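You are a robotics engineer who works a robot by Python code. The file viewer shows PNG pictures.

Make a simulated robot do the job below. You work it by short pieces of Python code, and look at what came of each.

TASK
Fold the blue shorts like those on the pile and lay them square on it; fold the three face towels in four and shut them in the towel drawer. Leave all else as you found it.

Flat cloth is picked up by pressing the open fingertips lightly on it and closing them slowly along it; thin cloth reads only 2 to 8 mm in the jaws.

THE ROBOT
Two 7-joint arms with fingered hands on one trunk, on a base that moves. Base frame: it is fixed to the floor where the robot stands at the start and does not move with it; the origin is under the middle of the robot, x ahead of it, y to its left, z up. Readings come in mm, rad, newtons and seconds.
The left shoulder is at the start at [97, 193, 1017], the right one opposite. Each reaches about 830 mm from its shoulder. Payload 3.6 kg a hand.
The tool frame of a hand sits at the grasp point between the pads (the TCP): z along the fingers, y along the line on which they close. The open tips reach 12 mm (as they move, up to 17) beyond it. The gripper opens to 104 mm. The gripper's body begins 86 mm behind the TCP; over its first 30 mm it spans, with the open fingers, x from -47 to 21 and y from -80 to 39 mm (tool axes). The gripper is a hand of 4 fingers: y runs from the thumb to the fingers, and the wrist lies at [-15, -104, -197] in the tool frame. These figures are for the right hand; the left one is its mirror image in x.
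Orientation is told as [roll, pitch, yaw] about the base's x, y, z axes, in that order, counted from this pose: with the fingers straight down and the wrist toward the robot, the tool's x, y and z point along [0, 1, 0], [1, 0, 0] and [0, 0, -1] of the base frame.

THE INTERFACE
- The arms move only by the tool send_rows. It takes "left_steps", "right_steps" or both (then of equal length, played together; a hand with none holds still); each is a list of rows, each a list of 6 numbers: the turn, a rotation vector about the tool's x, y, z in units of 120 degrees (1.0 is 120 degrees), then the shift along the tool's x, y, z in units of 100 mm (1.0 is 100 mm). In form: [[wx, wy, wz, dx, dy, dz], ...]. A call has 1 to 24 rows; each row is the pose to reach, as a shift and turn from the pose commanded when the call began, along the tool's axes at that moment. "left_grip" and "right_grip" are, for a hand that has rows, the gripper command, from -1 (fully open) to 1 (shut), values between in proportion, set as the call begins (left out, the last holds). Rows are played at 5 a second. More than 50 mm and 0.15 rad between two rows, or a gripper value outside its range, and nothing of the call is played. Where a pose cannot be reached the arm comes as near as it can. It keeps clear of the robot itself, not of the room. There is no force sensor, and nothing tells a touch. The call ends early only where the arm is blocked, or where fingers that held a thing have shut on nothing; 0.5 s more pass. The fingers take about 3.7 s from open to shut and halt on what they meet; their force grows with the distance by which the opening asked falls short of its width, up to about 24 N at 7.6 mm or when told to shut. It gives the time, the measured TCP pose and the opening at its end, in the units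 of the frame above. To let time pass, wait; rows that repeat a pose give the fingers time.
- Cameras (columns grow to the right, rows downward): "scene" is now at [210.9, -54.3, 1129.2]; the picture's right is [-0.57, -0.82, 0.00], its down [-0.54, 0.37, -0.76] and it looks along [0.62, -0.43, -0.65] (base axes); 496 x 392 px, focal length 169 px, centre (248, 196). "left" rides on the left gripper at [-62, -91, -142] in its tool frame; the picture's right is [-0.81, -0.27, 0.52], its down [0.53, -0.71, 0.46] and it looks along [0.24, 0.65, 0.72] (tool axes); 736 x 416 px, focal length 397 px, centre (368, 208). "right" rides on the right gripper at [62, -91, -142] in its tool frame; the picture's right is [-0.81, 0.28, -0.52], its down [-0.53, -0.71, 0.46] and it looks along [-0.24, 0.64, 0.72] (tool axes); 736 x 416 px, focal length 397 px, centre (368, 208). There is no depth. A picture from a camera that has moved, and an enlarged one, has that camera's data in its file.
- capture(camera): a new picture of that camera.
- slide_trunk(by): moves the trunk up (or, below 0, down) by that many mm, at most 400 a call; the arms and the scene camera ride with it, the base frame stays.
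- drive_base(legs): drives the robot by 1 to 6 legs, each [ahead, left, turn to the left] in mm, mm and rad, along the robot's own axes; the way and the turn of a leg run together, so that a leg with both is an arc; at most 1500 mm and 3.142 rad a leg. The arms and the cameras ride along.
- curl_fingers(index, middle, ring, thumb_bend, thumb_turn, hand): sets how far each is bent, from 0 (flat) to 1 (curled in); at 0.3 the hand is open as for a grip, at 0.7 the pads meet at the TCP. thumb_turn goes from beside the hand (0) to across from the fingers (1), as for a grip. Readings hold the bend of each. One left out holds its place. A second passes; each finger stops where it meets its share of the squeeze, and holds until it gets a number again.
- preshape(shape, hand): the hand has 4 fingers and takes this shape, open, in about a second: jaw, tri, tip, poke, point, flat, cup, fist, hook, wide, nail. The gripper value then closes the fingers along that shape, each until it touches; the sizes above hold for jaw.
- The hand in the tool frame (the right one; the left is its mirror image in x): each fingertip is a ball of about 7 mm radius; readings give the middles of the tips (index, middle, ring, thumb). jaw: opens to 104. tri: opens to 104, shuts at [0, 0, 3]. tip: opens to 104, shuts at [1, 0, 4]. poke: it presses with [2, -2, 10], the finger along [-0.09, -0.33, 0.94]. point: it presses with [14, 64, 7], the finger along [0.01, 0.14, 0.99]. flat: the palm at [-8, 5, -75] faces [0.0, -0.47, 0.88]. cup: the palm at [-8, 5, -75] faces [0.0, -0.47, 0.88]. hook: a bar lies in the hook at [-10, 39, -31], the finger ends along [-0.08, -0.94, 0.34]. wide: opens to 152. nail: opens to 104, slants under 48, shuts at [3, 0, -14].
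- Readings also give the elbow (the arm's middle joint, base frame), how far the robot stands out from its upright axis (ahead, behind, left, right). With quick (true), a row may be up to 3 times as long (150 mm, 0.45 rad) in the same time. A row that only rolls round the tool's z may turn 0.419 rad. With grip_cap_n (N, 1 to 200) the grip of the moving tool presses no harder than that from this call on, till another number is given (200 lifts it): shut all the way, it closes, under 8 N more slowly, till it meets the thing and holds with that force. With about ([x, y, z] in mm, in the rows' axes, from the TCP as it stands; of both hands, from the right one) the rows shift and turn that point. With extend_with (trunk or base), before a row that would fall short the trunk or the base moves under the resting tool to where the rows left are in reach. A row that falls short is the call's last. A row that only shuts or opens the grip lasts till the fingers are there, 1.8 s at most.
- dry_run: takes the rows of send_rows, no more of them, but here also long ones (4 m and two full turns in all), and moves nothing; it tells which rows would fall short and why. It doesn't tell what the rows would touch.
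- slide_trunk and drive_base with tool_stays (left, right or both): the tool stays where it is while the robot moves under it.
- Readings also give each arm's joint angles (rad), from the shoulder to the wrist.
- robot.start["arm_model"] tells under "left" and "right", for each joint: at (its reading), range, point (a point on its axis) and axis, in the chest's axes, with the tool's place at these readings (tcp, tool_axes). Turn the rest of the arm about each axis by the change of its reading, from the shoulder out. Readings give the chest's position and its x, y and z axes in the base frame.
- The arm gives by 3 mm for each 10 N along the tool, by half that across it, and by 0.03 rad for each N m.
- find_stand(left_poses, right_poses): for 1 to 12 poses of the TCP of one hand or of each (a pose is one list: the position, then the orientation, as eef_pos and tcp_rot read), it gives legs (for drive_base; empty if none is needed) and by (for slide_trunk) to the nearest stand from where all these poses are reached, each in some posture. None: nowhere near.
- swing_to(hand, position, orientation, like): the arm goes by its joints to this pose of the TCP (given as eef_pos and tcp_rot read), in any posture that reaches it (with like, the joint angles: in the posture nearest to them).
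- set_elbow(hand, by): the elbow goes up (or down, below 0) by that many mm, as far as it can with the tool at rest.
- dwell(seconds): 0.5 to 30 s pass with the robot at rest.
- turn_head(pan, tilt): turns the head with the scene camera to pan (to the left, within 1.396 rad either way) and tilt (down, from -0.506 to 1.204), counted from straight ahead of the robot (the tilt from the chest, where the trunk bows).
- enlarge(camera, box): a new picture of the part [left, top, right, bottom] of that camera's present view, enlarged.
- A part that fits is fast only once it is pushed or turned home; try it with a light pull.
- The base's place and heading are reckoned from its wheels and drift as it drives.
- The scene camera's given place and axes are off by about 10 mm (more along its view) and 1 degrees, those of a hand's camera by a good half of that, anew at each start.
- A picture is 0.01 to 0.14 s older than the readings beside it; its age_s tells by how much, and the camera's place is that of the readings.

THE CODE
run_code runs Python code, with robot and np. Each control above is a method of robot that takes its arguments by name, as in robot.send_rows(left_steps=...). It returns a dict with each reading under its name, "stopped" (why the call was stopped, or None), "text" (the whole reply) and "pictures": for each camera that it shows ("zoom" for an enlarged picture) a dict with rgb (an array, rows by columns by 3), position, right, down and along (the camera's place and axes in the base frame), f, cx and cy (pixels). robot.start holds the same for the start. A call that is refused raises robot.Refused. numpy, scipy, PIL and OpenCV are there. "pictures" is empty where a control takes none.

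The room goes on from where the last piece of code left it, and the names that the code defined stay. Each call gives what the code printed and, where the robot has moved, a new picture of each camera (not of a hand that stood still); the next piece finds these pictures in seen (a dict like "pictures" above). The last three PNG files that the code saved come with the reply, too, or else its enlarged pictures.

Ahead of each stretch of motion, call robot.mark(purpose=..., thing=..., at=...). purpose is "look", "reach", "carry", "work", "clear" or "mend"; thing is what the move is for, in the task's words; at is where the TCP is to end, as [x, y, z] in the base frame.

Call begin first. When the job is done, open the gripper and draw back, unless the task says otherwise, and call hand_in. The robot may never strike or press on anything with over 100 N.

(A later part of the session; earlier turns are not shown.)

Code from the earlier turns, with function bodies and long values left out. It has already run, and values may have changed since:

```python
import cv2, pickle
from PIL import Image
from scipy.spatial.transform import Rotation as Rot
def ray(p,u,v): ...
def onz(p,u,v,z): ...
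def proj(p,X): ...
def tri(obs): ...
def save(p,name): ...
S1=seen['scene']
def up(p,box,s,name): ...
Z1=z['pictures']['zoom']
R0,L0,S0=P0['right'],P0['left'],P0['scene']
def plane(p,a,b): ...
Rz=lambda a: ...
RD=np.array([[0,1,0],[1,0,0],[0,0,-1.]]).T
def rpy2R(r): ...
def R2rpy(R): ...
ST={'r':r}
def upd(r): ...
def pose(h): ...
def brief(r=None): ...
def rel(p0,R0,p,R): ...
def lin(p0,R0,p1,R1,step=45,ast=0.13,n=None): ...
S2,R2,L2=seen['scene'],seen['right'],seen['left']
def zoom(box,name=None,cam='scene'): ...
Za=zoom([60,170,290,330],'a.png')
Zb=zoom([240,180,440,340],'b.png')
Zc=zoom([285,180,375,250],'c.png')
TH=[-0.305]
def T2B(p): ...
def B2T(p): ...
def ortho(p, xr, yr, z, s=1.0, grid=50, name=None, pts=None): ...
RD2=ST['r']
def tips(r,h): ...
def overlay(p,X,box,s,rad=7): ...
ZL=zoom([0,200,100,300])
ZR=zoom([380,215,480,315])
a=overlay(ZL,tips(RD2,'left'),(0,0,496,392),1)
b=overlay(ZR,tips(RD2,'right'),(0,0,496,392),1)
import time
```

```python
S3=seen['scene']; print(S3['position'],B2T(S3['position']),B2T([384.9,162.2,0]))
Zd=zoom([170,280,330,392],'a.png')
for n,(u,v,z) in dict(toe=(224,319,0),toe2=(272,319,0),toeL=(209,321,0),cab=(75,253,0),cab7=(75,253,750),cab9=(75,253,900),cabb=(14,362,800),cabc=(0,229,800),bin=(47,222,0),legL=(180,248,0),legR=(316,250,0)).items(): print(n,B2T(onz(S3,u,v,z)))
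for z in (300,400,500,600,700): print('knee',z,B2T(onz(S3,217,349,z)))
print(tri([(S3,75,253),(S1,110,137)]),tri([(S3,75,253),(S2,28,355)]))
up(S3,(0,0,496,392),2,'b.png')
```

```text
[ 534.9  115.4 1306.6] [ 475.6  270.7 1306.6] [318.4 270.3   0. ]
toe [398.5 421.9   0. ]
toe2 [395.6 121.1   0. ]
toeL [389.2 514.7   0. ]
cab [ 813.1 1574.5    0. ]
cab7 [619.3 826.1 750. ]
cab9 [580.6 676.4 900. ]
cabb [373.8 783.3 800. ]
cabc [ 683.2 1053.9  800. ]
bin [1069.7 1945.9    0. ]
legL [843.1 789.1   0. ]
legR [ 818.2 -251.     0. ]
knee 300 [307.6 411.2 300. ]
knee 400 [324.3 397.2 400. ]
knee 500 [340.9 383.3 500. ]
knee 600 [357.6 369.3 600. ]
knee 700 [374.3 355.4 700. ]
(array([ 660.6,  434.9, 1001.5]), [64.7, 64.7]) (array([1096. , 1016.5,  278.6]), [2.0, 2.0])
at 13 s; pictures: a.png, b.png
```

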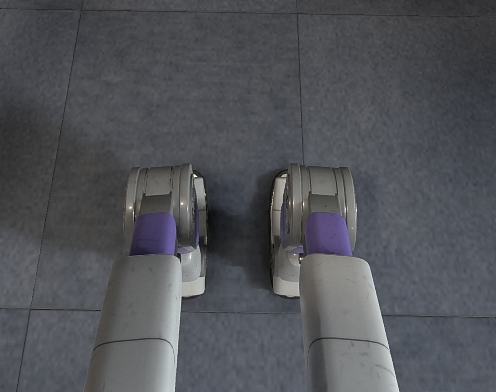

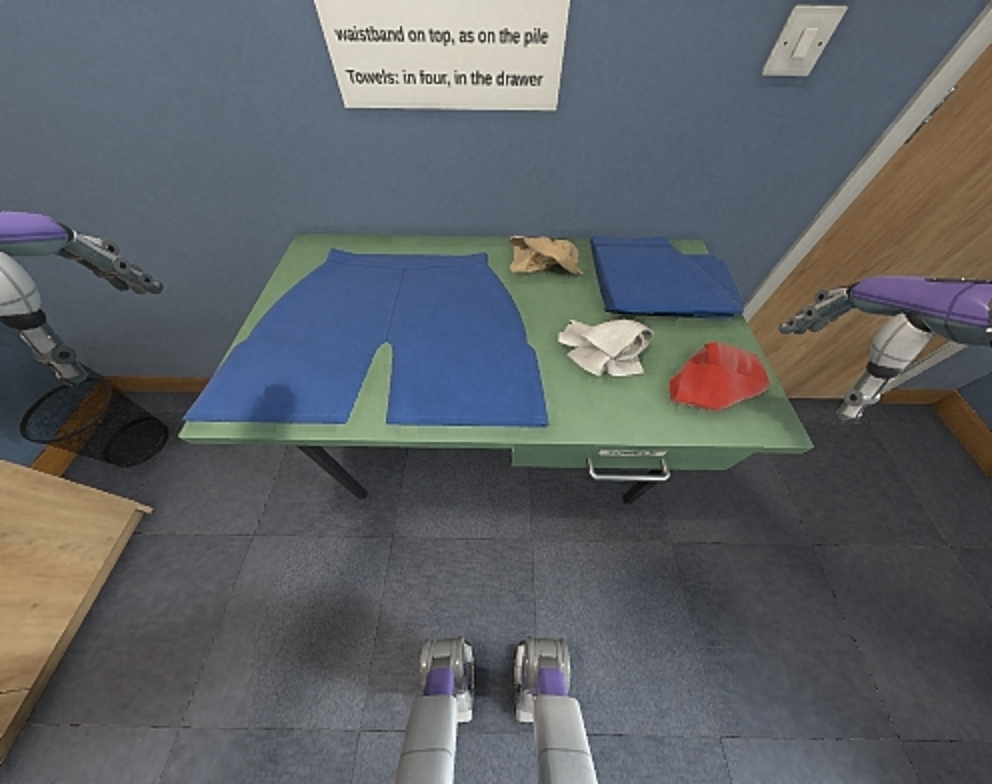

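```python
def RT(yaw,pitch=0,roll=0):
    """tool rotation in table frame -> base frame. yaw deg: direction thumb->fingers; pitch deg>0: fingers point forward (along y), wrist sinks; roll deg>0: fingers point to tool +x (left of y)"""
    R=Rz(TH[0]+np.radians(yaw))@Rot.from_euler('y',-np.radians(pitch)).as_matrix()@Rot.from_euler('x',np.radians(roll)).as_matrix()@RD
    return R
def PT(x,y,z,yaw,pitch=0,roll=0): return (T2B([x,y,z]),RT(yaw,pitch,roll))
def base_now():
    b=ST['r']['robot x, y, heading']; return np.array([b[0],b[1],0.]),b[2]
def baseT():
    b,h=base_now(); return B2T(b)[:2],np.degrees(h-TH[0])
def virt(q,stand):
    b,h=base_now(); sb=T2B([stand[0],stand[1],0]); sh=TH[0]+np.radians(stand[2])
    M=Rz(h-sh); return (b+M@(q[0]-sb),M@q[1])
def dry(L=None,Rr=None,stand=None):
    kw={}
    for h,qs in (('left',L),('right',Rr)):
        if qs is None: continue
        p,R=pose(h); kw[h+'_steps']=[rel(p,R,*(virt(q,stand) if stand else q)) for q in qs]
    try: t=robot.dry_run(**kw)['text']
    except robot.Refused as e: t='REFUSED '+str(e)
    return '\n'.join(l for l in t.split('\n') if 'fingertips at' not in l)
print(RT(0,30)[:,2]@Rz(TH[0]),RT(0,0,30)[:,2]@Rz(TH[0]))
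yc=492
def foldpose(a):
    c,s=np.cos(np.radians(a)),np.sin(np.radians(a)); f=max(0,(a-60)/120)
    return PT(785,yc+290*c,790+270*s,0,0,35*f),PT(1208,yc+160*c,790+150*s,85,30*f,0)
for stand,angs in (((500,380,45),(0,30,60,90)),((490,30,45),(90,120,150,180)),((500,450,40),(0,30,60,90)),((490,80,40),(90,120,150,180))):
    qs=[foldpose(a) for a in angs]
    print(stand,dry([q[0] for q in qs],[q[1] for q in qs],stand))
```

```text
[ 0.5 -0.  -0.9] [-0.   0.5 -0.9]
(500, 380, 45) right hand would fall short: row 1, 2 (row 1: the arm is stretched; short by 33.0 mm and 0.052 rad; another posture of the arm reaches the last pose; with extend_with the robot looks for a place from which the rows are in reach)
(490, 30, 45) right hand would fall short: row 1, 2, 3, 4 (row 1: the arm is stretched; short by 96.0 mm and 0.14 rad; the last pose is in reach with the trunk moved by -200.0 mm; with extend_with the robot looks for a place from which the rows are in reach)
(500, 450, 40) left hand would fall short: row 4 (row 4: the arm would meet the other arm; short by 36.0 mm and 0.035 rad; the last pose is in reach with the trunk moved by 50.0 mm; with extend_with the robot looks for a place from which the rows are in reach)
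right hand would fall short: row 1, 2 (row 1: the arm is stretched; short by 21.0 mm and 0.035 rad; another posture of the arm reaches the last pose; with extend_with the robot looks for a place from which the rows are in reach)
(490, 80, 40) right hand would fall short: row 1, 2, 3, 4 (row 1: the arm is stretched; short by 82.0 mm and 0.14 rad; the last pose is in reach with the trunk moved by -200.0 mm; with extend_with the robot looks for a place from which the rows are in reach)
at 13 s; pictures: scene
```

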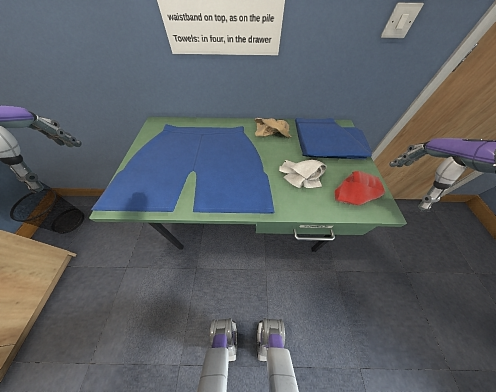

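```python
def dryv(L,Rr,stand,dz=0):
    b,h=base_now(); sh=Rz(h)@np.array([dz*0.2,0,-dz*0.98]); kw={}
    for hn,qs in (('left',L),('right',Rr)):
        if qs is None: continue
        p,R=pose(hn); kw[hn+'_steps']=[rel(p,R,virt(q,stand)[0]+sh,virt(q,stand)[1]) for q in qs]
    try: t=robot.dry_run(**kw)['text']
    except robot.Refused as e: t='REFUSED '+str(e)
    return ' | '.join(l.split('; with extend')[0] for l in t.split('\n') if 'fingertips at' not in l)
def foldpose(a):
    c,s=np.cos(np.radians(a)),np.sin(np.radians(a)); f=max(0,(a-60)/120)
    return PT(785,yc+290*c,790+270*s,0,0,35*f),PT(1208,yc+160*c,790+150*s,70,25*f,0)
for stand,angs in (((500,380,45),(0,30,60,75,90)),((510,350,45),(0,30,60,75,90,105)),((500,130,45),(75,90,120,150,180)),((500,70,45),(90,120,150,180)),((510,130,50),(75,90,120,150,180)),((510,200,50),(0,30,60,90,120,150,180))):
    qs=[foldpose(a) for a in angs]
    print(stand,dryv([q[0] for q in qs],[q[1] for q in qs],stand,-140))
```

```text
(500, 380, 45) left hand would fall short: row 4, 5 (row 4: the arm would meet the robot's body; short by 63.0 mm and 0.052 rad; no clear posture reaches the last pose from here; it does with the base -141.0 mm ahead and 141.0 to the left
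(510, 350, 45) left hand would fall short: row 4, 5, 6 (row 4: the arm would meet the robot's body; short by 44.0 mm and 0.035 rad; no clear posture reaches the last pose from here; it does with the base -200.0 mm ahead and 0.0 to the left
(500, 130, 45) left hand would fall short: row 3, 4, 5 (row 3: the arm would meet the robot's body; short by 89.0 mm and 0.087 rad; the last pose is in reach with the trunk moved by 50.0 mm | right hand would fall short: row 1 (row 1: the arm is stretched; short by 6.0 mm and 0.0 rad; another posture of the arm reaches the last pose
(500, 70, 45) left hand would fall short: row 2, 3, 4 (row 2: the arm would meet the robot's body; short by 9.0 mm and 0.017 rad; another posture of the arm reaches the last pose | right hand would fall short: row 1 (row 1: the arm is stretched; short by 9.0 mm and 0.017 rad; another posture of the arm reaches the last pose
(510, 130, 50) left hand would fall short: row 3, 4, 5 (row 3: the arm would meet the robot's body; short by 107.0 mm and 0.105 rad; no clear posture reaches the last pose from here; it does with the base -100.0 mm ahead and 0.0 to the left; it does with the tool turned by [-0.192, 0.489, 0.0] rad about the base axes
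(510, 200, 50) left hand would fall short: row 4, 5, 6, 7 (row 4: the arm would meet the robot's body; short by 23.0 mm and 0.017 rad; no clear posture reaches the last pose from here; it does with the base 200.0 mm ahead and 0.0 to the left | right hand would fall short: row 1, 2 (row 1: the arm is stretched; short by 28.0 mm and 0.017 rad; another posture of the arm reaches the last pose
at 13 s; pictures: scene
```

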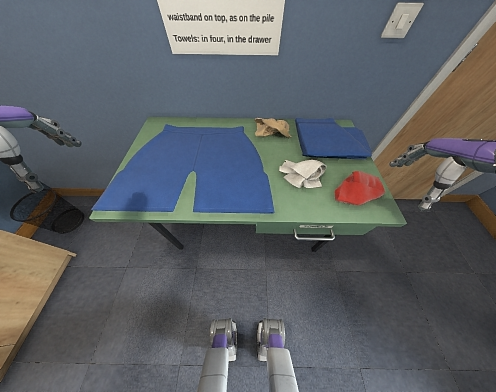

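```python
def fold1(yawA=55,pA=20,yawB=-35):
    L1=[PT(785,785,785,0),PT(785,760,880,-10),PT(785,700,960,-20),PT(785,630,995,-25)]
    R1=[PT(1208,652,785,yawA),PT(1208,650,820,yawA+5,5),PT(1208,645,850,yawA+10,10),PT(1208,635,865,yawA+10,15)]
    L2_=[PT(785,345,995,-25),PT(785,270,950,-30),PT(785,220,870,yawB),PT(785,200,800,yawB)]
    R2_=[PT(1208,350,865,yawA+10,15),PT(1208,340,850,yawA+10,pA),PT(1208,332,825,yawA+10,pA),PT(1208,328,800,yawA+10,pA)]
    return L1,R1,L2_,R2_
L1,R1,L2_,R2_=fold1()
for dz in (-140,-100,-60):
  for st in ((510,330,45),(510,300,50),(500,360,40),(510,290,45)):
    print(dz,st,'1:',dryv(L1,R1,st,dz)); print('      2:',dryv(L2_,R2_,(st[0],st[1]-285,st[2]),dz))
```

```text
-140 (510, 330, 45) 1: every row is in reach
      2: every row is in reach
-140 (510, 300, 50) 1: every row is in reach
      2: every row is in reach
-140 (500, 360, 40) 1: every row is in reach
      2: every row is in reach
-140 (510, 290, 45) 1: every row is in reach
      2: every row is in reach
-100 (510, 330, 45) 1: every row is in reach
      2: every row is in reach
-100 (510, 300, 50) 1: every row is in reach
      2: every row is in reach
-100 (500, 360, 40) 1: every row is in reach
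      2: every row is in reach
-100 (510, 290, 45) 1: every row is in reach
      2: every row is in reach
-60 (510, 330, 45) 1: every row is in reach
      2: every row is in reach
-60 (510, 300, 50) 1: every row is in reach
      2: every row is in reach
-60 (500, 360, 40) 1: every row is in reach
      2: every row is in reach
-60 (510, 290, 45) 1: right hand would fall short: row 1 (row 1: the arm is stretched; short by 6.0 mm and 0.0 rad; another posture of the arm reaches the last pose
      2: every row is in reach
at 13 s; pictures: scene
```

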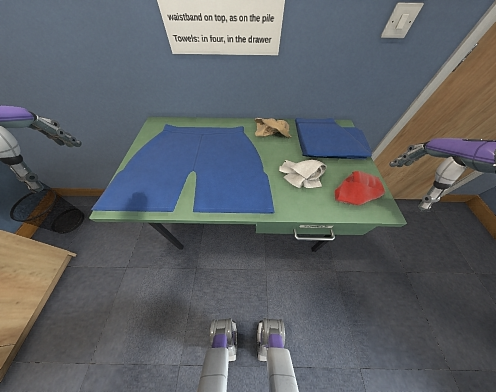

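```python
from scipy.optimize import least_squares
from scipy.ndimage import map_coordinates, gaussian_filter
S3z=[zoom(b) for b in ([80,105,200,230],[170,105,290,230],[250,105,410,245])]
def corr(p,c,st=(0,0,0),b=(0,0,0)):
    Rm=np.stack([p['right'],p['down'],p['along']],1); q=dict(p)
    pos=p['position']+Rm@np.asarray(c[:3]); Rm=Rm@Rot.from_rotvec(np.asarray(c[3:])).as_matrix()
    b=np.array([b[0],b[1],0.]); M=Rz(st[2]); pos=b+M@(pos-b)+np.array([st[0],st[1],0]); Rm=M@Rm
    q.update(position=pos,right=Rm[:,0],down=Rm[:,1],along=Rm[:,2]); return q
TAB=dict(x0=720.,x1=1305.,y0=-268.,y1=806.,z=775.)
def edges_of(t): return dict(front=([t['x0'],t['y0']],[t['x0'],t['y1']],[1,0]),back=([t['x1'],t['y0']],[t['x1'],t['y1']],[-1,0]),right=([t['x0'],t['y0']],[t['x1'],t['y0']],[0,1]),left=([t['x0'],t['y1']],[t['x1'],t['y1']],[0,-1]))
def find_edges(p,t=TAB,rng=28,nper=60):
    im=gaussian_filter(p['rgb'].astype(float),(0.7,0.7,0)); H,W=im.shape[:2]; out=[]
    for n,(a,b,inn) in edges_of(t).items():
        a,b,inn=map(np.array,(a,b,inn))
        for s in np.linspace(0.02,0.98,nper):
            c=a+(b-a)*s; X=lambda d:T2B([*(c+inn*d),t['z']])
            if (X(0)-p['position'])@p['along']<60: continue
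            u0,u1=proj(p,X(rng)),proj(p,X(-rng)); L=np.linalg.norm(u1-u0)
            if L<4 or min(u0.min(),u1.min())<2 or max(u0[0],u1[0])>W-2 or max(u0[1],u1[1])>H-2: continue
            k=np.linspace(0,1,int(L*3)); uv=u0+(u1-u0)*k[:,None]
            col=np.stack([map_coordinates(im[...,j],[uv[:,1]-.5,uv[:,0]-.5],order=1) for j in range(3)],1)
            green=(col[:,1]>col[:,0]*1.04)&(col[:,1]>col[:,2]*1.15)
            g=np.linalg.norm(np.gradient(col,axis=0),axis=1)*3
            cand=[i for i in range(7,len(g)-5) if g[i]>=g[i-1] and g[i]>g[i+1] and g[i]>(5 if n=='front' else 4.5) and green[max(0,i-12):i-5].all() and col[i-5,1]>col[min(i+5,len(g)-1),1]]
            if not cand: continue
            i=cand[0] if n=='front' else max(cand,key=lambda i:g[i])
            o=col[min(i+6,len(g)-1)]
            if n!='front' and (o[2]>o[0]*1.75 or o[0]>o[1]*1.6): continue
            out.append((n,*uv[i]))
    return out
def showedges(p,E):
    im=p['rgb'].copy()
    for n,u,v in E: cv2.circle(im,(int(u),int(v)),1,(255,0,255),-1)
    return im
B0=(-1,2.9);B1=(384.9,162.2)
OBS=[(S0,'scene',0),(Z1,'scene',0),(R0,'right',0),(L0,'left',0),(Za,'scene',1),(Zb,'scene',1),(L2,'left',1),(R2,'right',1)]+[(z,'scene',1) for z in S3z]
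EE=[find_edges(p) for p,_,_ in OBS]
save(np.vstack([np.hstack([showedges(OBS[i][0],EE[i]) for i in (1,4,5)]),np.hstack([showedges(OBS[i][0],EE[i]) for i in (8,9,10)])]),'a.png')
save(np.vstack([np.hstack([showedges(OBS[i][0],EE[i]) for i in (3,2)]),np.hstack([showedges(OBS[i][0],EE[i]) for i in (6,7)])]),'b.png')
```

```text
at 13 s; pictures: a.png, b.png
```

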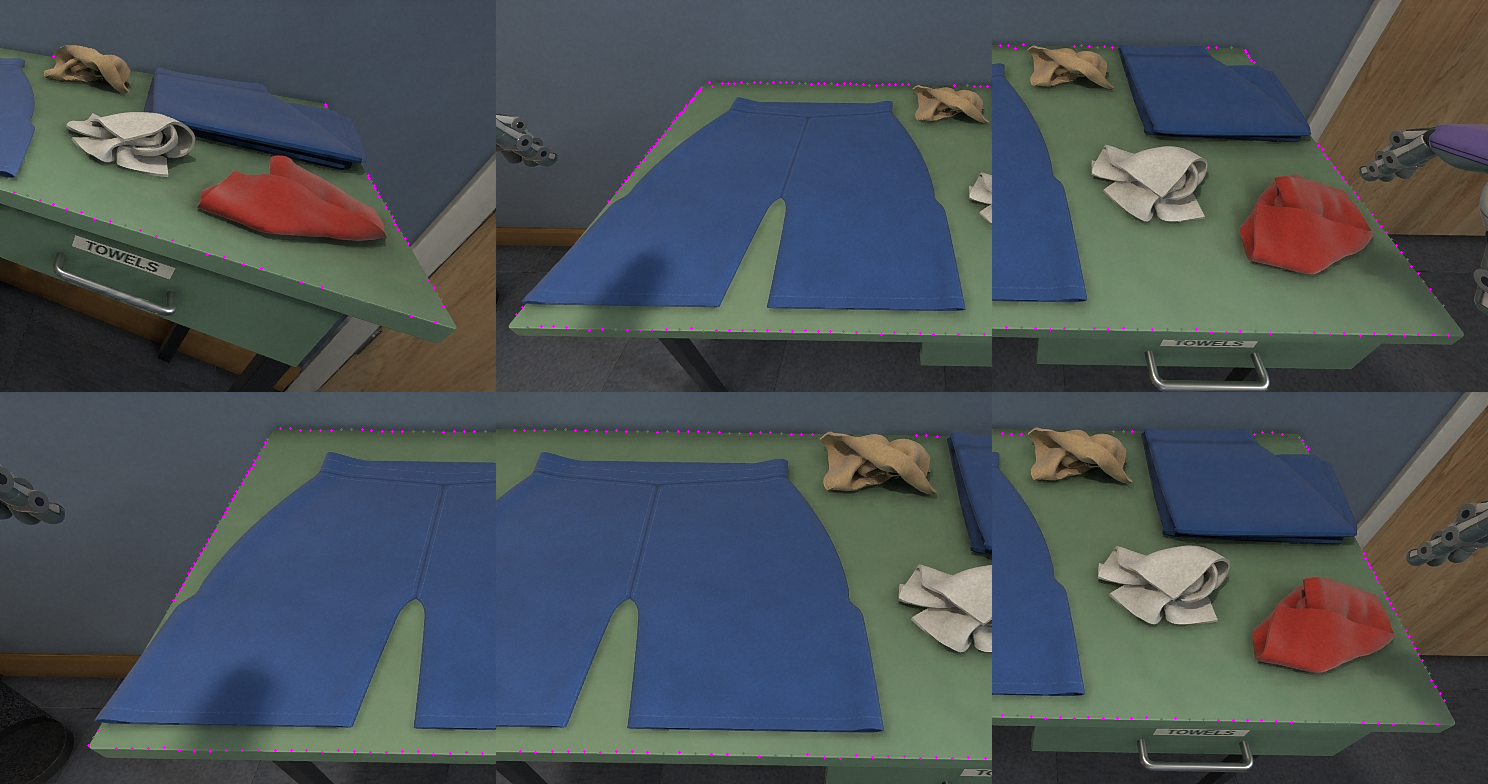

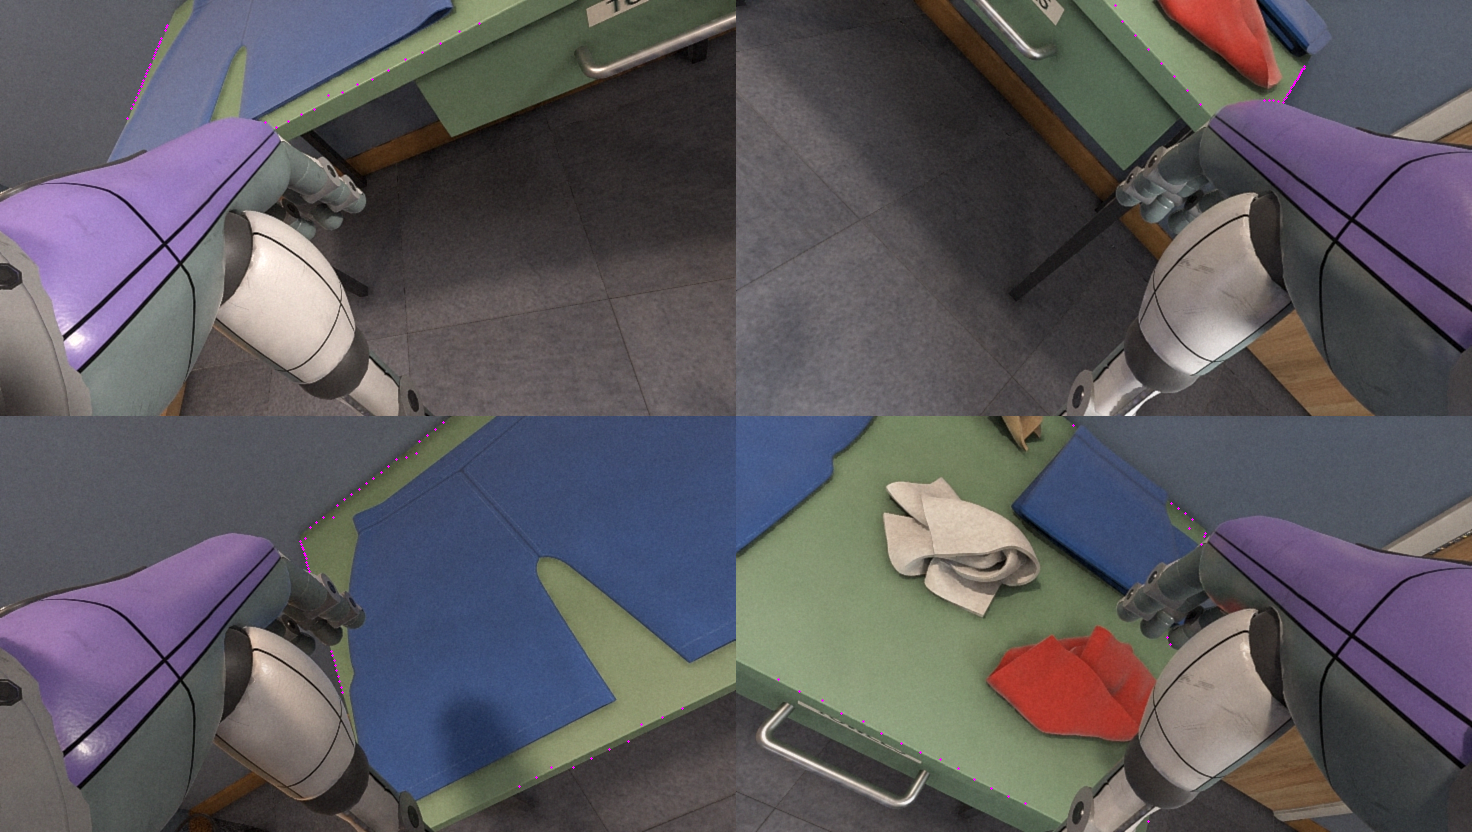

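```python
PTS=dict(crotch=[(4,285,198),(6,542.5,140.5),(8,414,207),(9,133,207)],hemLi=[(4,224,306),(6,616,285),(8,353,334),(9,70,334)],hemRi=[(4,271,307),(6,690.5,246.5),(8,418,335),(9,132,335)],
 wl=[(4,241,98),(6,353.5,101.5),(8,327,60)],seam=[(4,313,117),(6,462,54),(8,443,93)],hemRo=[(4,469,309),(9,387,338),(1,16,177),(3,452.5,8),(5,94,299)],
 w1=[(7,248,201),(5,213,218),(10,225,228),(1,167,176)],w2=[(7,205.5,61.5),(5,113,146),(10,120,154)],tan=[(7,291,34),(5,121,89),(10,139,92),(1,127,93)],
 ltl=[(7,62,285.5),(5,170,340),(10,163,337),(1,76,236),(3,586.5,8.5)],ltr=[(7,185,345),(5,267,341),(10,248,338),(1,175,268),(2,328,10)],lbl=[(1,72,247),(3,589,27)],lbr=[(1,170,279),(2,320,25)])
STB=[B0,B1]
CI=dict(scene=0,left=1,right=2)
def ba(OBS,EE,PTS,STB,ref=1,zt=None,extra=None,x0=None,verbose=True):
    names=list(PTS); ns=len(STB)
    P_init=np.concatenate([tri([(OBS[i][0],u,v) for i,u,v in PTS[n]])[0] for n in names]) if names else np.zeros(0)
    x=np.concatenate([np.zeros(18),[TAB['x0'],TAB['x1'],TAB['y0'],TAB['y1'],TAB['z'],TH[0]],np.zeros(3*ns),P_init])
    def unpack(x): return x[:18].reshape(3,6),x[18:24],x[24:24+3*ns].reshape(ns,3),x[24+3*ns:].reshape(-1,3)
    EA=[(np.array([['front','back','right','left'].index(e[0]) for e in E],int),np.array([e[1:] for e in E]).reshape(-1,2)) for E in EE]
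    def f(x):
        C,t,S,P=unpack(x); res=[]
        cams=[corr(p,C[CI[c]],S[k],STB[k]) for p,c,k in OBS]
        M=Rz(t[5])
        ends=[([t[0],t[2]],[t[0],t[3]]),([t[1],t[2]],[t[1],t[3]]),([t[0],t[2]],[t[1],t[2]]),([t[0],t[3]],[t[1],t[3]])]
        for q,(idx,uv) in zip(cams,EA):
            if len(idx)==0: continue
            Ns=np.array([np.cross(M@[*a,t[4]]-q['position'],M@[*b,t[4]]-q['position']) for a,b in ends])
            Nc=np.stack([Ns@q['right'],Ns@q['down'],Ns@q['along']],1); Nc/=np.linalg.norm(Nc[:,:2],axis=1)[:,None]
            d=np.c_[uv[:,0]-q['cx'],uv[:,1]-q['cy'],np.full(len(uv),q['f'])]
            res.append((Nc[idx]*d).sum(1)/2.5)
        for n,X in zip(names,P):
            for i,u,v in PTS[n]: res.append((proj(cams[i],X)-[u,v])/1.0)
        for j,s in enumerate((1,.6,.6)): res.append(C[j,:3]/(7*s)); res.append(C[j,3:]/(0.012*s))
        for k in range(ns): res.append(S[k]/(np.array([8,8,.01]) if k!=ref else np.array([.01,.01,1e-5])))
        if zt: res.append([(t[4]-zt)/0.3])
        if extra: res.append(extra(C,t,S,dict(zip(names,P)),cams))
        return np.concatenate(res)
    sc=np.concatenate([np.tile([1,1,1,.002,.002,.002],3),[1,1,1,1,1,.002],np.tile([1,1,.002],ns),np.ones(len(P_init))])
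    s=least_squares(f,x,loss='soft_l1',x_scale=sc); C,t,S,P=unpack(s.x)
    cov=np.linalg.pinv(s.jac.T@s.jac); sd=np.sqrt(np.diag(cov))
    if verbose:
        with np.printoptions(precision=3): print('cams',C*[1,1,1,57.3,57.3,57.3],'\ntable',t,'sd',sd[18:24],'\nstands',S*[1,1,57.3],'\nmed',np.median(abs(s.fun)))
    return C,t,S,dict(zip(names,P))
C,t,S,P=ba(OBS,EE,PTS,STB)
for n in P: print(n,Rz(-t[5])@P[n])
```

```text
cams [[ 0.719 -3.588  6.547  0.552  0.276 -0.226]
 [ 3.943 -6.644 -1.512  0.444 -0.578  1.118]
 [-1.101 -4.65  -0.102 -0.356  0.419  0.267]] 
table [ 717.712 1310.463 -254.976  821.303  778.464   -0.329] sd [1.864 3.368 3.454 3.017 2.561 0.002] 
stands [[-11.172  -1.568  -0.4  ]
 [  0.      0.      0.   ]] 
med 0.19635460032714605
crotch [931.  506.3 785.6]
hemLi [748.8 542.7 778.1]
hemRi [748.6 473.2 778.8]
wl [1218.7  696.1  798.8]
seam [1160.9  507.1  785.5]
hemRo [748.4 191.3 783.2]
w1 [864.5   1.1 782.5]
w2 [992.8 131.  792.7]
tan [1149.    84.4  785.7]
ltl [723.7  93.4 735.7]
ltr [722.5 -25.6 737.3]
lbl [735.   92.3 706.9]
lbr [721.5 -26.6 719.1]
at 13 s; pictures: none, as the robot has not moved
```

```python
TH[0]=t[5]; TAB.update(x0=t[0],x1=t[1],y0=t[2],y1=t[3],z=t[4]); CAL={'scene':C[0],'left':C[1],'right':C[2]}
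def cal(p,c='scene'): return corr(p,CAL[c])
ortho([cal(z) for z in S3z],(690,1340),(120,880),783,1.3,name='a.png')
ortho([cal(S3z[2])],(950,1340),(-320,100),805,2,name='b.png')
print(baseT())
for n,o in dict(pl=[(cal(R2,'right'),276.5,91.5),(cal(Zb),160,133)],pl2=[(cal(R2,'right'),344.5,10),(cal(Zb),130,47)],pl3=[(cal(R2,'right'),431,76.5),(cal(Zb),213,48)]).items():
    X,e=tri(o); print(n,B2T(X),e)
```

```text
(array([311.9, 277.8]), np.float64(1.0182878528465702))
pl [1008.1   45.9  806.5] [0.2, 0.2]
pl2 [1269.5   45.   806.4] [0.2, 0.2]
pl3 [1257.  -135.6  816.4] [1.4, 1.4]
at 13 s; pictures: a.png, b.png
```

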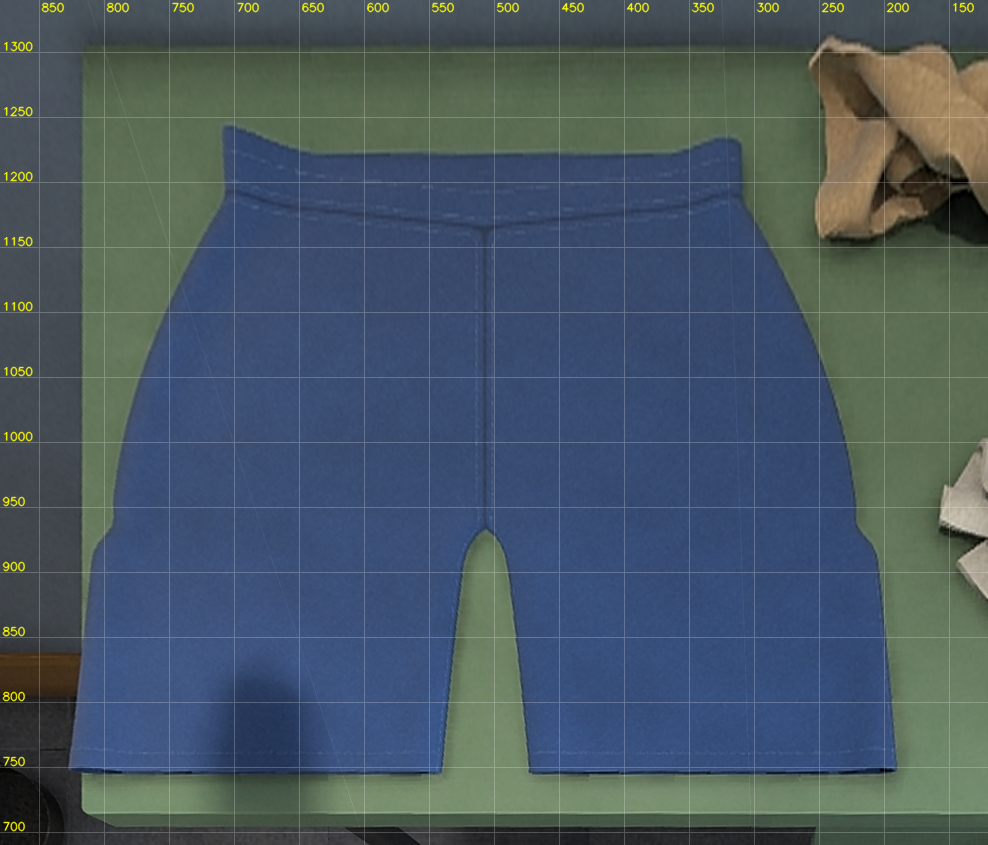

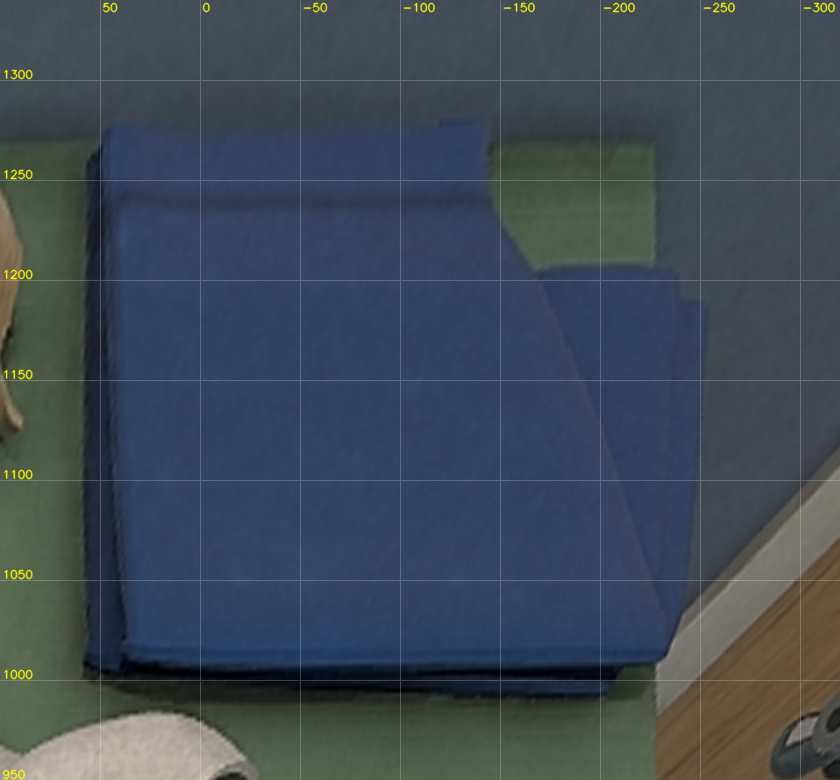

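```python
ODO=np.zeros(3)  # table frame = Rz(-TH)@base - offset
def goto(x,y,hd,**kw):
    b,h=base_now(); tgt=T2B([x,y,0]); d=(Rz(-h)@(tgt-b))[:2]; a=TH[0]+np.radians(hd)-h
    if abs(a)>1e-3:
        V=np.array([[np.sin(a),-(1-np.cos(a))],[1-np.cos(a),np.sin(a)]])/a; d=np.linalg.solve(V,d)
    r=upd(robot.drive_base(legs=[[float(d[0]),float(d[1]),float(a)]],**kw)); CMD.clear()
    print('drive',r['stopped'],baseT()); return r
CMD={}
robot.mark(purpose='reach',thing='the blue shorts',at=[float(v) for v in T2B([1205,680,850])])
goto(503,345,45)
upd(robot.slide_trunk(by=-80))
upd(robot.turn_head(pan=-0.45,tilt=0.85)); brief()
```

```text
drive None (array([502.1, 346.7]), np.float64(44.27660138522372))
stopped None; clock 18.1; left_eef_pos [780.5, 681.7, 980.1]; left_tcp_rot [0.002, 0.002, 0.45]; left_width 103.6; left_elbow [406.0, 606.0, 1260.0]; right_eef_pos [1091.6, 17.3, 932.0]; right_tcp_rot [0.0, 0.0, 0.449]; right_width 103.6; right_elbow [842.0, -234.0, 1272.0]; robot x, y, heading [587.5, 166.1, 0.446]; trunk travel left (down, up) [-363.0, 173.0]; chest position [639.3, 191.9, 1140.4]; stands out [480.0, 270.0, 550.0, 550.0];
at 18 s; pictures: scene, right, left
```

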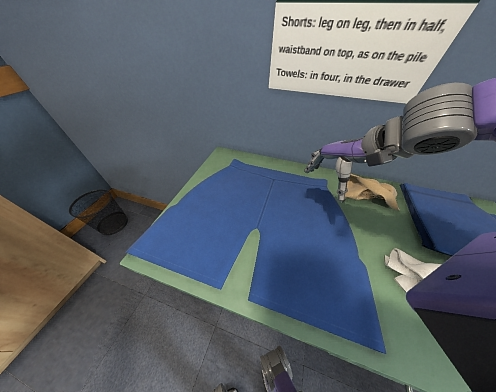

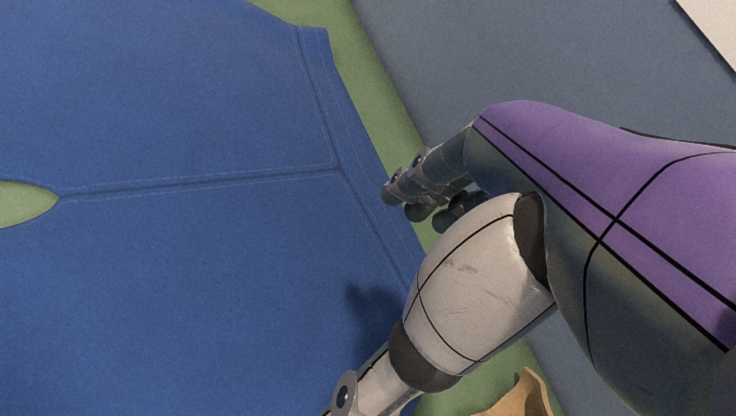

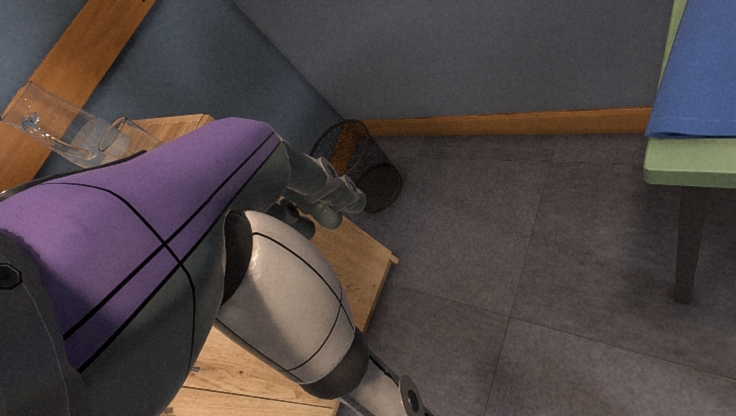

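```python
OFF=np.zeros(3)
def T2B(p): return np.array(p,float)@Rz(TH[0]).T+OFF
def B2T(p): return (np.array(p,float)-OFF)@Rz(TH[0])
def ortho(p,xr,yr,z,s=1.0,grid=50,name=None,pts=None):
    H=int((xr[1]-xr[0])*s);W=int((yr[1]-yr[0])*s)
    vv,uu=np.mgrid[0:H,0:W]
    X=T2B(np.stack([xr[1]-(vv+.5)/s,yr[1]-(uu+.5)/s,np.full(vv.shape,float(z))],-1))
    im=np.zeros((H,W,3),np.uint8)
    for q in (p if isinstance(p,list) else [p]):
        uv=proj(q,X).astype(np.float32)-0.5
        m=(uv[...,0]>=0)&(uv[...,0]<=q['rgb'].shape[1]-1)&(uv[...,1]>=0)&(uv[...,1]<=q['rgb'].shape[0]-1)&((X-q['position'])@q['along']>0)
        w=cv2.remap(np.ascontiguousarray(q['rgb']),uv[...,0],uv[...,1],cv2.INTER_CUBIC); im[m]=w[m]
    raw=im.copy()
    if grid:
        ov=im.copy(); xs=range(int(np.ceil(xr[0]/grid))*grid,int(xr[1]),grid); ys=range(int(np.ceil(yr[0]/grid))*grid,int(yr[1]),grid)
        for x in xs: v=int((xr[1]-x)*s);cv2.line(ov,(0,v),(W,v),(255,255,255),1)
        for y in ys: u=int((yr[1]-y)*s);cv2.line(ov,(u,0),(u,H),(255,255,255),1)
        im=cv2.addWeighted(ov,.2,im,.8,0)
        for x in xs: v=int((xr[1]-x)*s);cv2.putText(im,str(x),(2,v-2),cv2.FONT_HERSHEY_SIMPLEX,.38,(255,255,0),1,cv2.LINE_AA)
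        for y in ys: u=int((yr[1]-y)*s);cv2.putText(im,str(y),(u+2,11),cv2.FONT_HERSHEY_SIMPLEX,.38,(255,255,0),1,cv2.LINE_AA)
    for q in (pts if pts is not None else []): cv2.circle(im,(int((yr[1]-q[1])*s),int((xr[1]-q[0])*s)),3,(255,0,255),-1)
    if name: save(im,name)
    return im
S4,R4,L4=seen['scene'],seen['right'],seen['left']
S4z=[zoom([110,135,330,310]),zoom([230,240,430,392])]
new=[(S4z[0],'scene',2),(S4z[1],'scene',2),(R4,'right',2),(L4,'left',2)]
En=[find_edges(cal(p,c),rng=20) for p,c,_ in new]
save(np.hstack([showedges(new[i][0],En[i]) for i in (0,1)]),'a.png')
save(np.hstack([showedges(new[i][0],En[i]) for i in (2,3)]),'b.png')
```

```text
at 18 s; pictures: a.png, b.png
```

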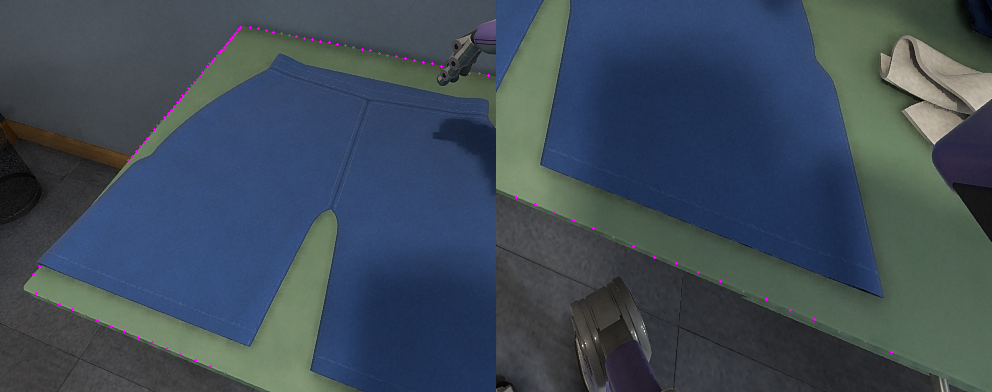

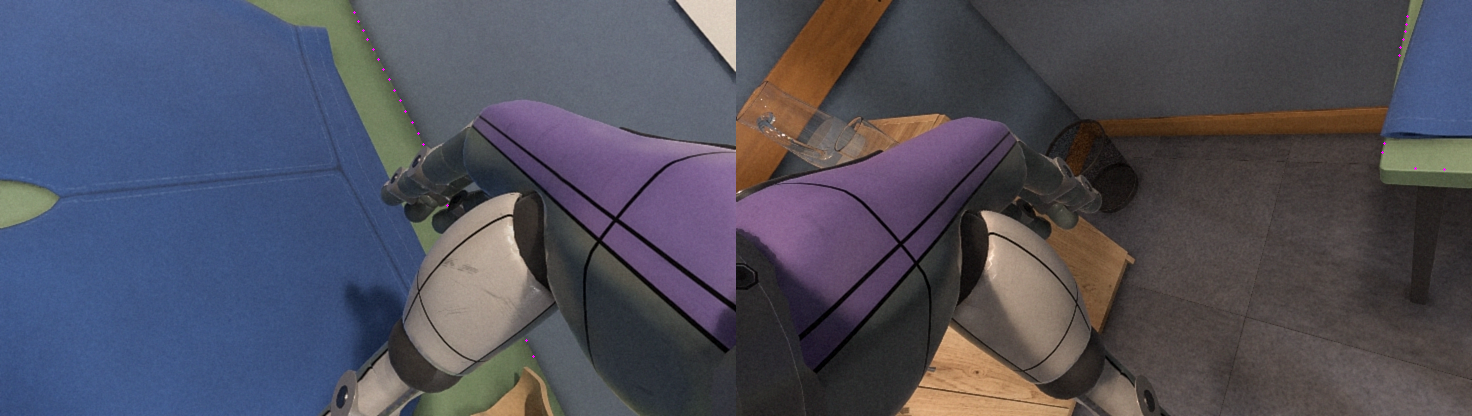

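```python
OBS+=new; EE+=En; STB.append(tuple(ST['r']['robot x, y, heading'][:2]))
PTS['crotch']+=[(11,331,209),(13,59,199)]; PTS['hemLi']+=[(11,250,346)]; PTS['hemRi']+=[(11,311,370),(12,44,164)]
PTS['wl']+=[(11,279,54),(13,326,28)]; PTS['seam']+=[(11,368,101),(13,339,169)]; PTS['hemRo']+=[(12,387,297)]
PTS['hemLo']=[(11,37,264),(14,645,135),(8,96,328),(4,26,301)]
C,t,S,P=ba(OBS,EE,PTS,STB,ref=2)
for n in P: print(n,Rz(-t[5])@P[n])
```

```text
cams [[-4.431 -3.13   6.139  0.574  0.238 -0.229]
 [ 1.05  -3.145 -1.164  0.445 -0.691  1.093]
 [-6.    -5.567 -1.728 -0.125  0.361  0.361]] 
table [ 710.899 1303.362 -250.872  823.801  779.494   -0.326] sd [1.649 2.775 2.496 2.2   1.806 0.002] 
stands [[-14.067  -2.239  -0.271]
 [ -6.795   0.295   0.136]
 [  0.      0.      0.   ]] 
med 0.18018509935833188
crotch [926.7 509.6 784.1]
hemLi [741.7 544.8 779.5]
hemRi [741.6 475.8 780.1]
wl [1214.8  699.8  797.3]
seam [1153.2  510.   786.4]
hemRo [741.5 193.9 784.4]
w1 [857.4   4.5 783.4]
w2 [985.1 134.3 794.3]
tan [1141.7   87.7  786.6]
ltl [716.9  96.5 736.9]
ltr [715.9 -22.3 738.2]
lbl [728.8  95.3 707.7]
lbr [714.8 -23.3 720.2]
hemLo [741.2 827.  784.4]
at 18 s; pictures: none, as the robot has not moved
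```

```python
TH[0]=t[5]; TAB.update(x0=t[0],x1=t[1],y0=t[2],y1=t[3],z=t[4]); CAL={'scene':C[0],'left':C[1],'right':C[2]}
from scipy.interpolate import PchipInterpolator, CubicSpline
def cmd(h): return CMD.get(h) or pose(h)
def G(w): return float(np.clip(1-2*w/104,-1,1))
def curve(q0,qs,ts):
    """smooth curve through poses; returns f(t)"""
    P=np.array([q0[0]]+[q[0] for q in qs]); Rs=[q0[1]]+[q[1] for q in qs]
    Rm=Rs[len(Rs)//2]; V=np.array([Rot.from_matrix(Rm.T@R).as_rotvec() for R in Rs])
    if len(qs)==1: f=lambda t:np.r_[P[0],V[0]]+(np.r_[P[1],V[1]]-np.r_[P[0],V[0]])*(t-ts[0])/(ts[1]-ts[0])
    else:
        PT_=B2T(P); g=PchipInterpolator(ts,np.c_[PT_,V]); f=lambda t:np.r_[T2B(g(t)[:3]),g(t)[3:]]
    return lambda t:(f(t)[:3],Rm@Rot.from_rotvec(f(t)[3:]).as_matrix())
def dist(a,b,step,ast): return max(np.linalg.norm(a[0]-b[0])/step,np.linalg.norm(Rot.from_matrix(a[1].T@b[1]).as_rotvec())/ast)
def plan(L=None,R=None,step=40,ast=0.12,n=None,ease=True):
    W={h:q for h,q in (('left',L),('right',R)) if q is not None}
    m=max(len(q) for q in W.values()); assert all(len(q)==m for q in W.values())
    seg=[max(max(dist(([cmd(h)]+q)[i],q[i],step,ast) for h,q in W.items()),1e-3) for i in range(m)]
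    ts=np.r_[0,np.cumsum(seg)]; F={h:curve(cmd(h),q,ts) for h,q in W.items()}
    tt=np.linspace(0,ts[-1],200); S_={h:[F[h](t) for t in tt] for h in W}
    s=np.r_[0,np.cumsum([max(dist(S_[h][i],S_[h][i+1],step,ast) for h in W)+1e-9 for i in range(199)])]
    N=n or max(1,int(np.ceil(s[-1]-1e-3)))
    w=np.ones(N)
    if ease and not n and N>=3: w=np.r_[.5,np.ones(N-1),.5]
    u=np.interp(np.cumsum(w)/w.sum()*s[-1],s,tt)
    return {h:[F[h](t) for t in u] for h in W}
def play(Q,lg=None,rg=None,**kw):
    N=len(next(iter(Q.values()))); k=int(np.ceil(N/24)); cuts=np.linspace(0,N,k+1).round().astype(int)
    for a,b in zip(cuts[:-1],cuts[1:]):
        args=dict(kw)
        for h,g in (('left',lg),('right',rg)):
            if h in Q:
                p,R=cmd(h); args[h+'_steps']=[[float(v) for v in rel(p,R,*q)] for q in Q[h][a:b]]
                if g is not None: args[h+'_grip']=g
        r=upd(robot.send_rows(**args)); bad=r['stopped'] is not None
        for h in Q:
            CMD[h]=Q[h][b-1]
            if bad or np.linalg.norm(pose(h)[0]-CMD[h][0])>14: CMD.pop(h); bad=True
        if bad: print('!!',r['stopped'],[l for l in r['text'].split('\n') if 'short' in l or 'block' in l]); break
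    status(); return r
def check(Q):
    kw={}
    for h,qs in Q.items():
        idx=np.unique(np.linspace(0,len(qs)-1,min(24,len(qs))).round().astype(int)); p,R=cmd(h); kw[h+'_steps']=[rel(p,R,*qs[i]) for i in idx]
    t=robot.dry_run(**kw)['text']; return ' | '.join(l.split('; with extend')[0] for l in t.split('\n') if 'fingertips at' not in l)
def move(L=None,R=None,lg=None,rg=None,step=40,ast=0.12,n=None,force=False,**kw):
    Q=plan(L,R,step,ast,n); c=check(Q)
    if 'every row is in reach' not in c and not force: print('NOT MOVED:',c); return None
    return play(Q,lg,rg,**kw)
def status():
    r=ST['r']
    for h in ('left','right'):
        p,R=pose(h); e=B2T(p)-B2T(cmd(h)[0]); tp=B2T(tips(r,h))
        print(f"{h}: T{B2T(p)} err{e} w={r[h+'_width']} tipz{tp[:,2]} elbow{B2T(r[h+'_elbow'])}")
def mark(purpose,thing,q): robot.mark(purpose=purpose,thing=thing,at=[float(v) for v in q[0]])
CMD.clear()
qB=PT(758,800,825,0); qA=PT(1196,689,835,70)
mark('reach','the blue shorts',qB)
move(L=[PT(690,830,900,12),qB],R=[PT(1150,590,890,62),qA],lg=G(40),rg=G(40))
print(ST['r']['left_fingertips'],ST['r']['right_fingertips'],ST['r']['left_bend'])
```

```text
left: T[757.7 799.7 825.2] err[-0.3 -0.3  0.2] w=39.6 tipz[821.5 820.9 825.2 822.6] elbow[373.7 789.4 951. ]
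right: T[1195.8  688.2  835.1] err[-0.2 -0.8  0.1] w=41.4 tipz[831.  830.3 834.6 833.3] elbow[ 961.8  389.9 1037. ]
[[-5.5, 27.2, 3.7], [10.9, 27.1, 4.4], [26.8, 27.6, 0.1], [0.2, -28.3, 2.5]] [[6.2, 26.5, 4.0], [-11.0, 27.3, 4.7], [-26.7, 27.3, 0.3], [-0.2, -27.2, 1.9]] [0.55, 0.55, 0.55, 0.55, 1.0]
at 21 s; pictures: scene, right, left
```

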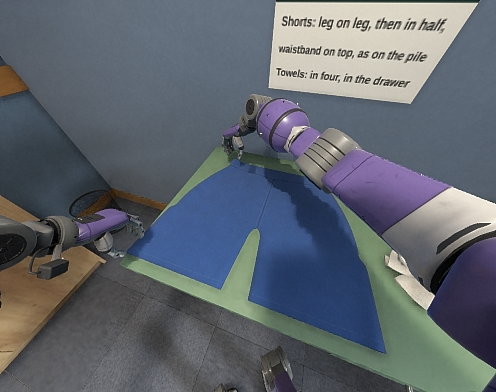

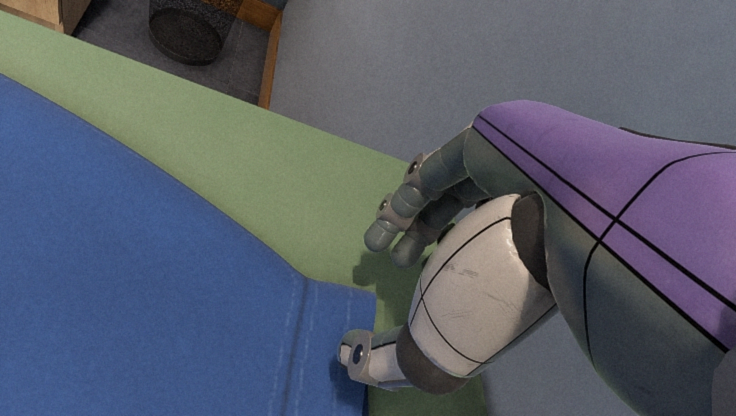

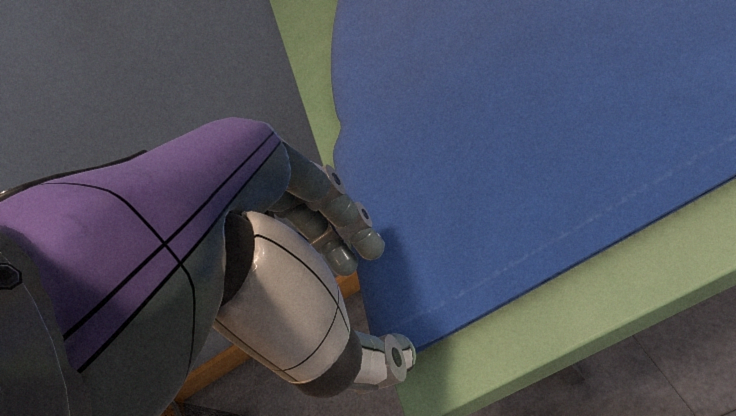

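```python
def landing(h,z,p=None,box=(250,170,490,416),s=3):
    p=cal(p or seen[h],h); X=tips(ST['r'],h); Y=X.copy(); Y[:,2]=z
    im=overlay(p,X,box,s)
    for y in Y:
        pts=np.array([proj(p,y+7*np.array([np.cos(a),np.sin(a),0])) for a in np.linspace(0,6.3,20)])
        cv2.polylines(im,[((pts-box[:2])*s).astype(np.int32)],True,(255,0,255),1,cv2.LINE_AA)
    return im
L5,R5,S5=seen['left'],seen['right'],seen['scene']; RD5=ST['r']
save(np.hstack([landing('left',781),landing('right',783)]),'a.png')
a=ortho(cal(L5,'left'),(690,850),(700,860),782,4,grid=20,pts=B2T(tips(RD5,'left')))
b=ortho(cal(R5,'right'),(1110,1270),(620,780),792,4,grid=20,pts=B2T(tips(RD5,'right')))
save(np.hstack([a,b]),'b.png')
```

```text
at 21 s; pictures: a.png, b.png
```

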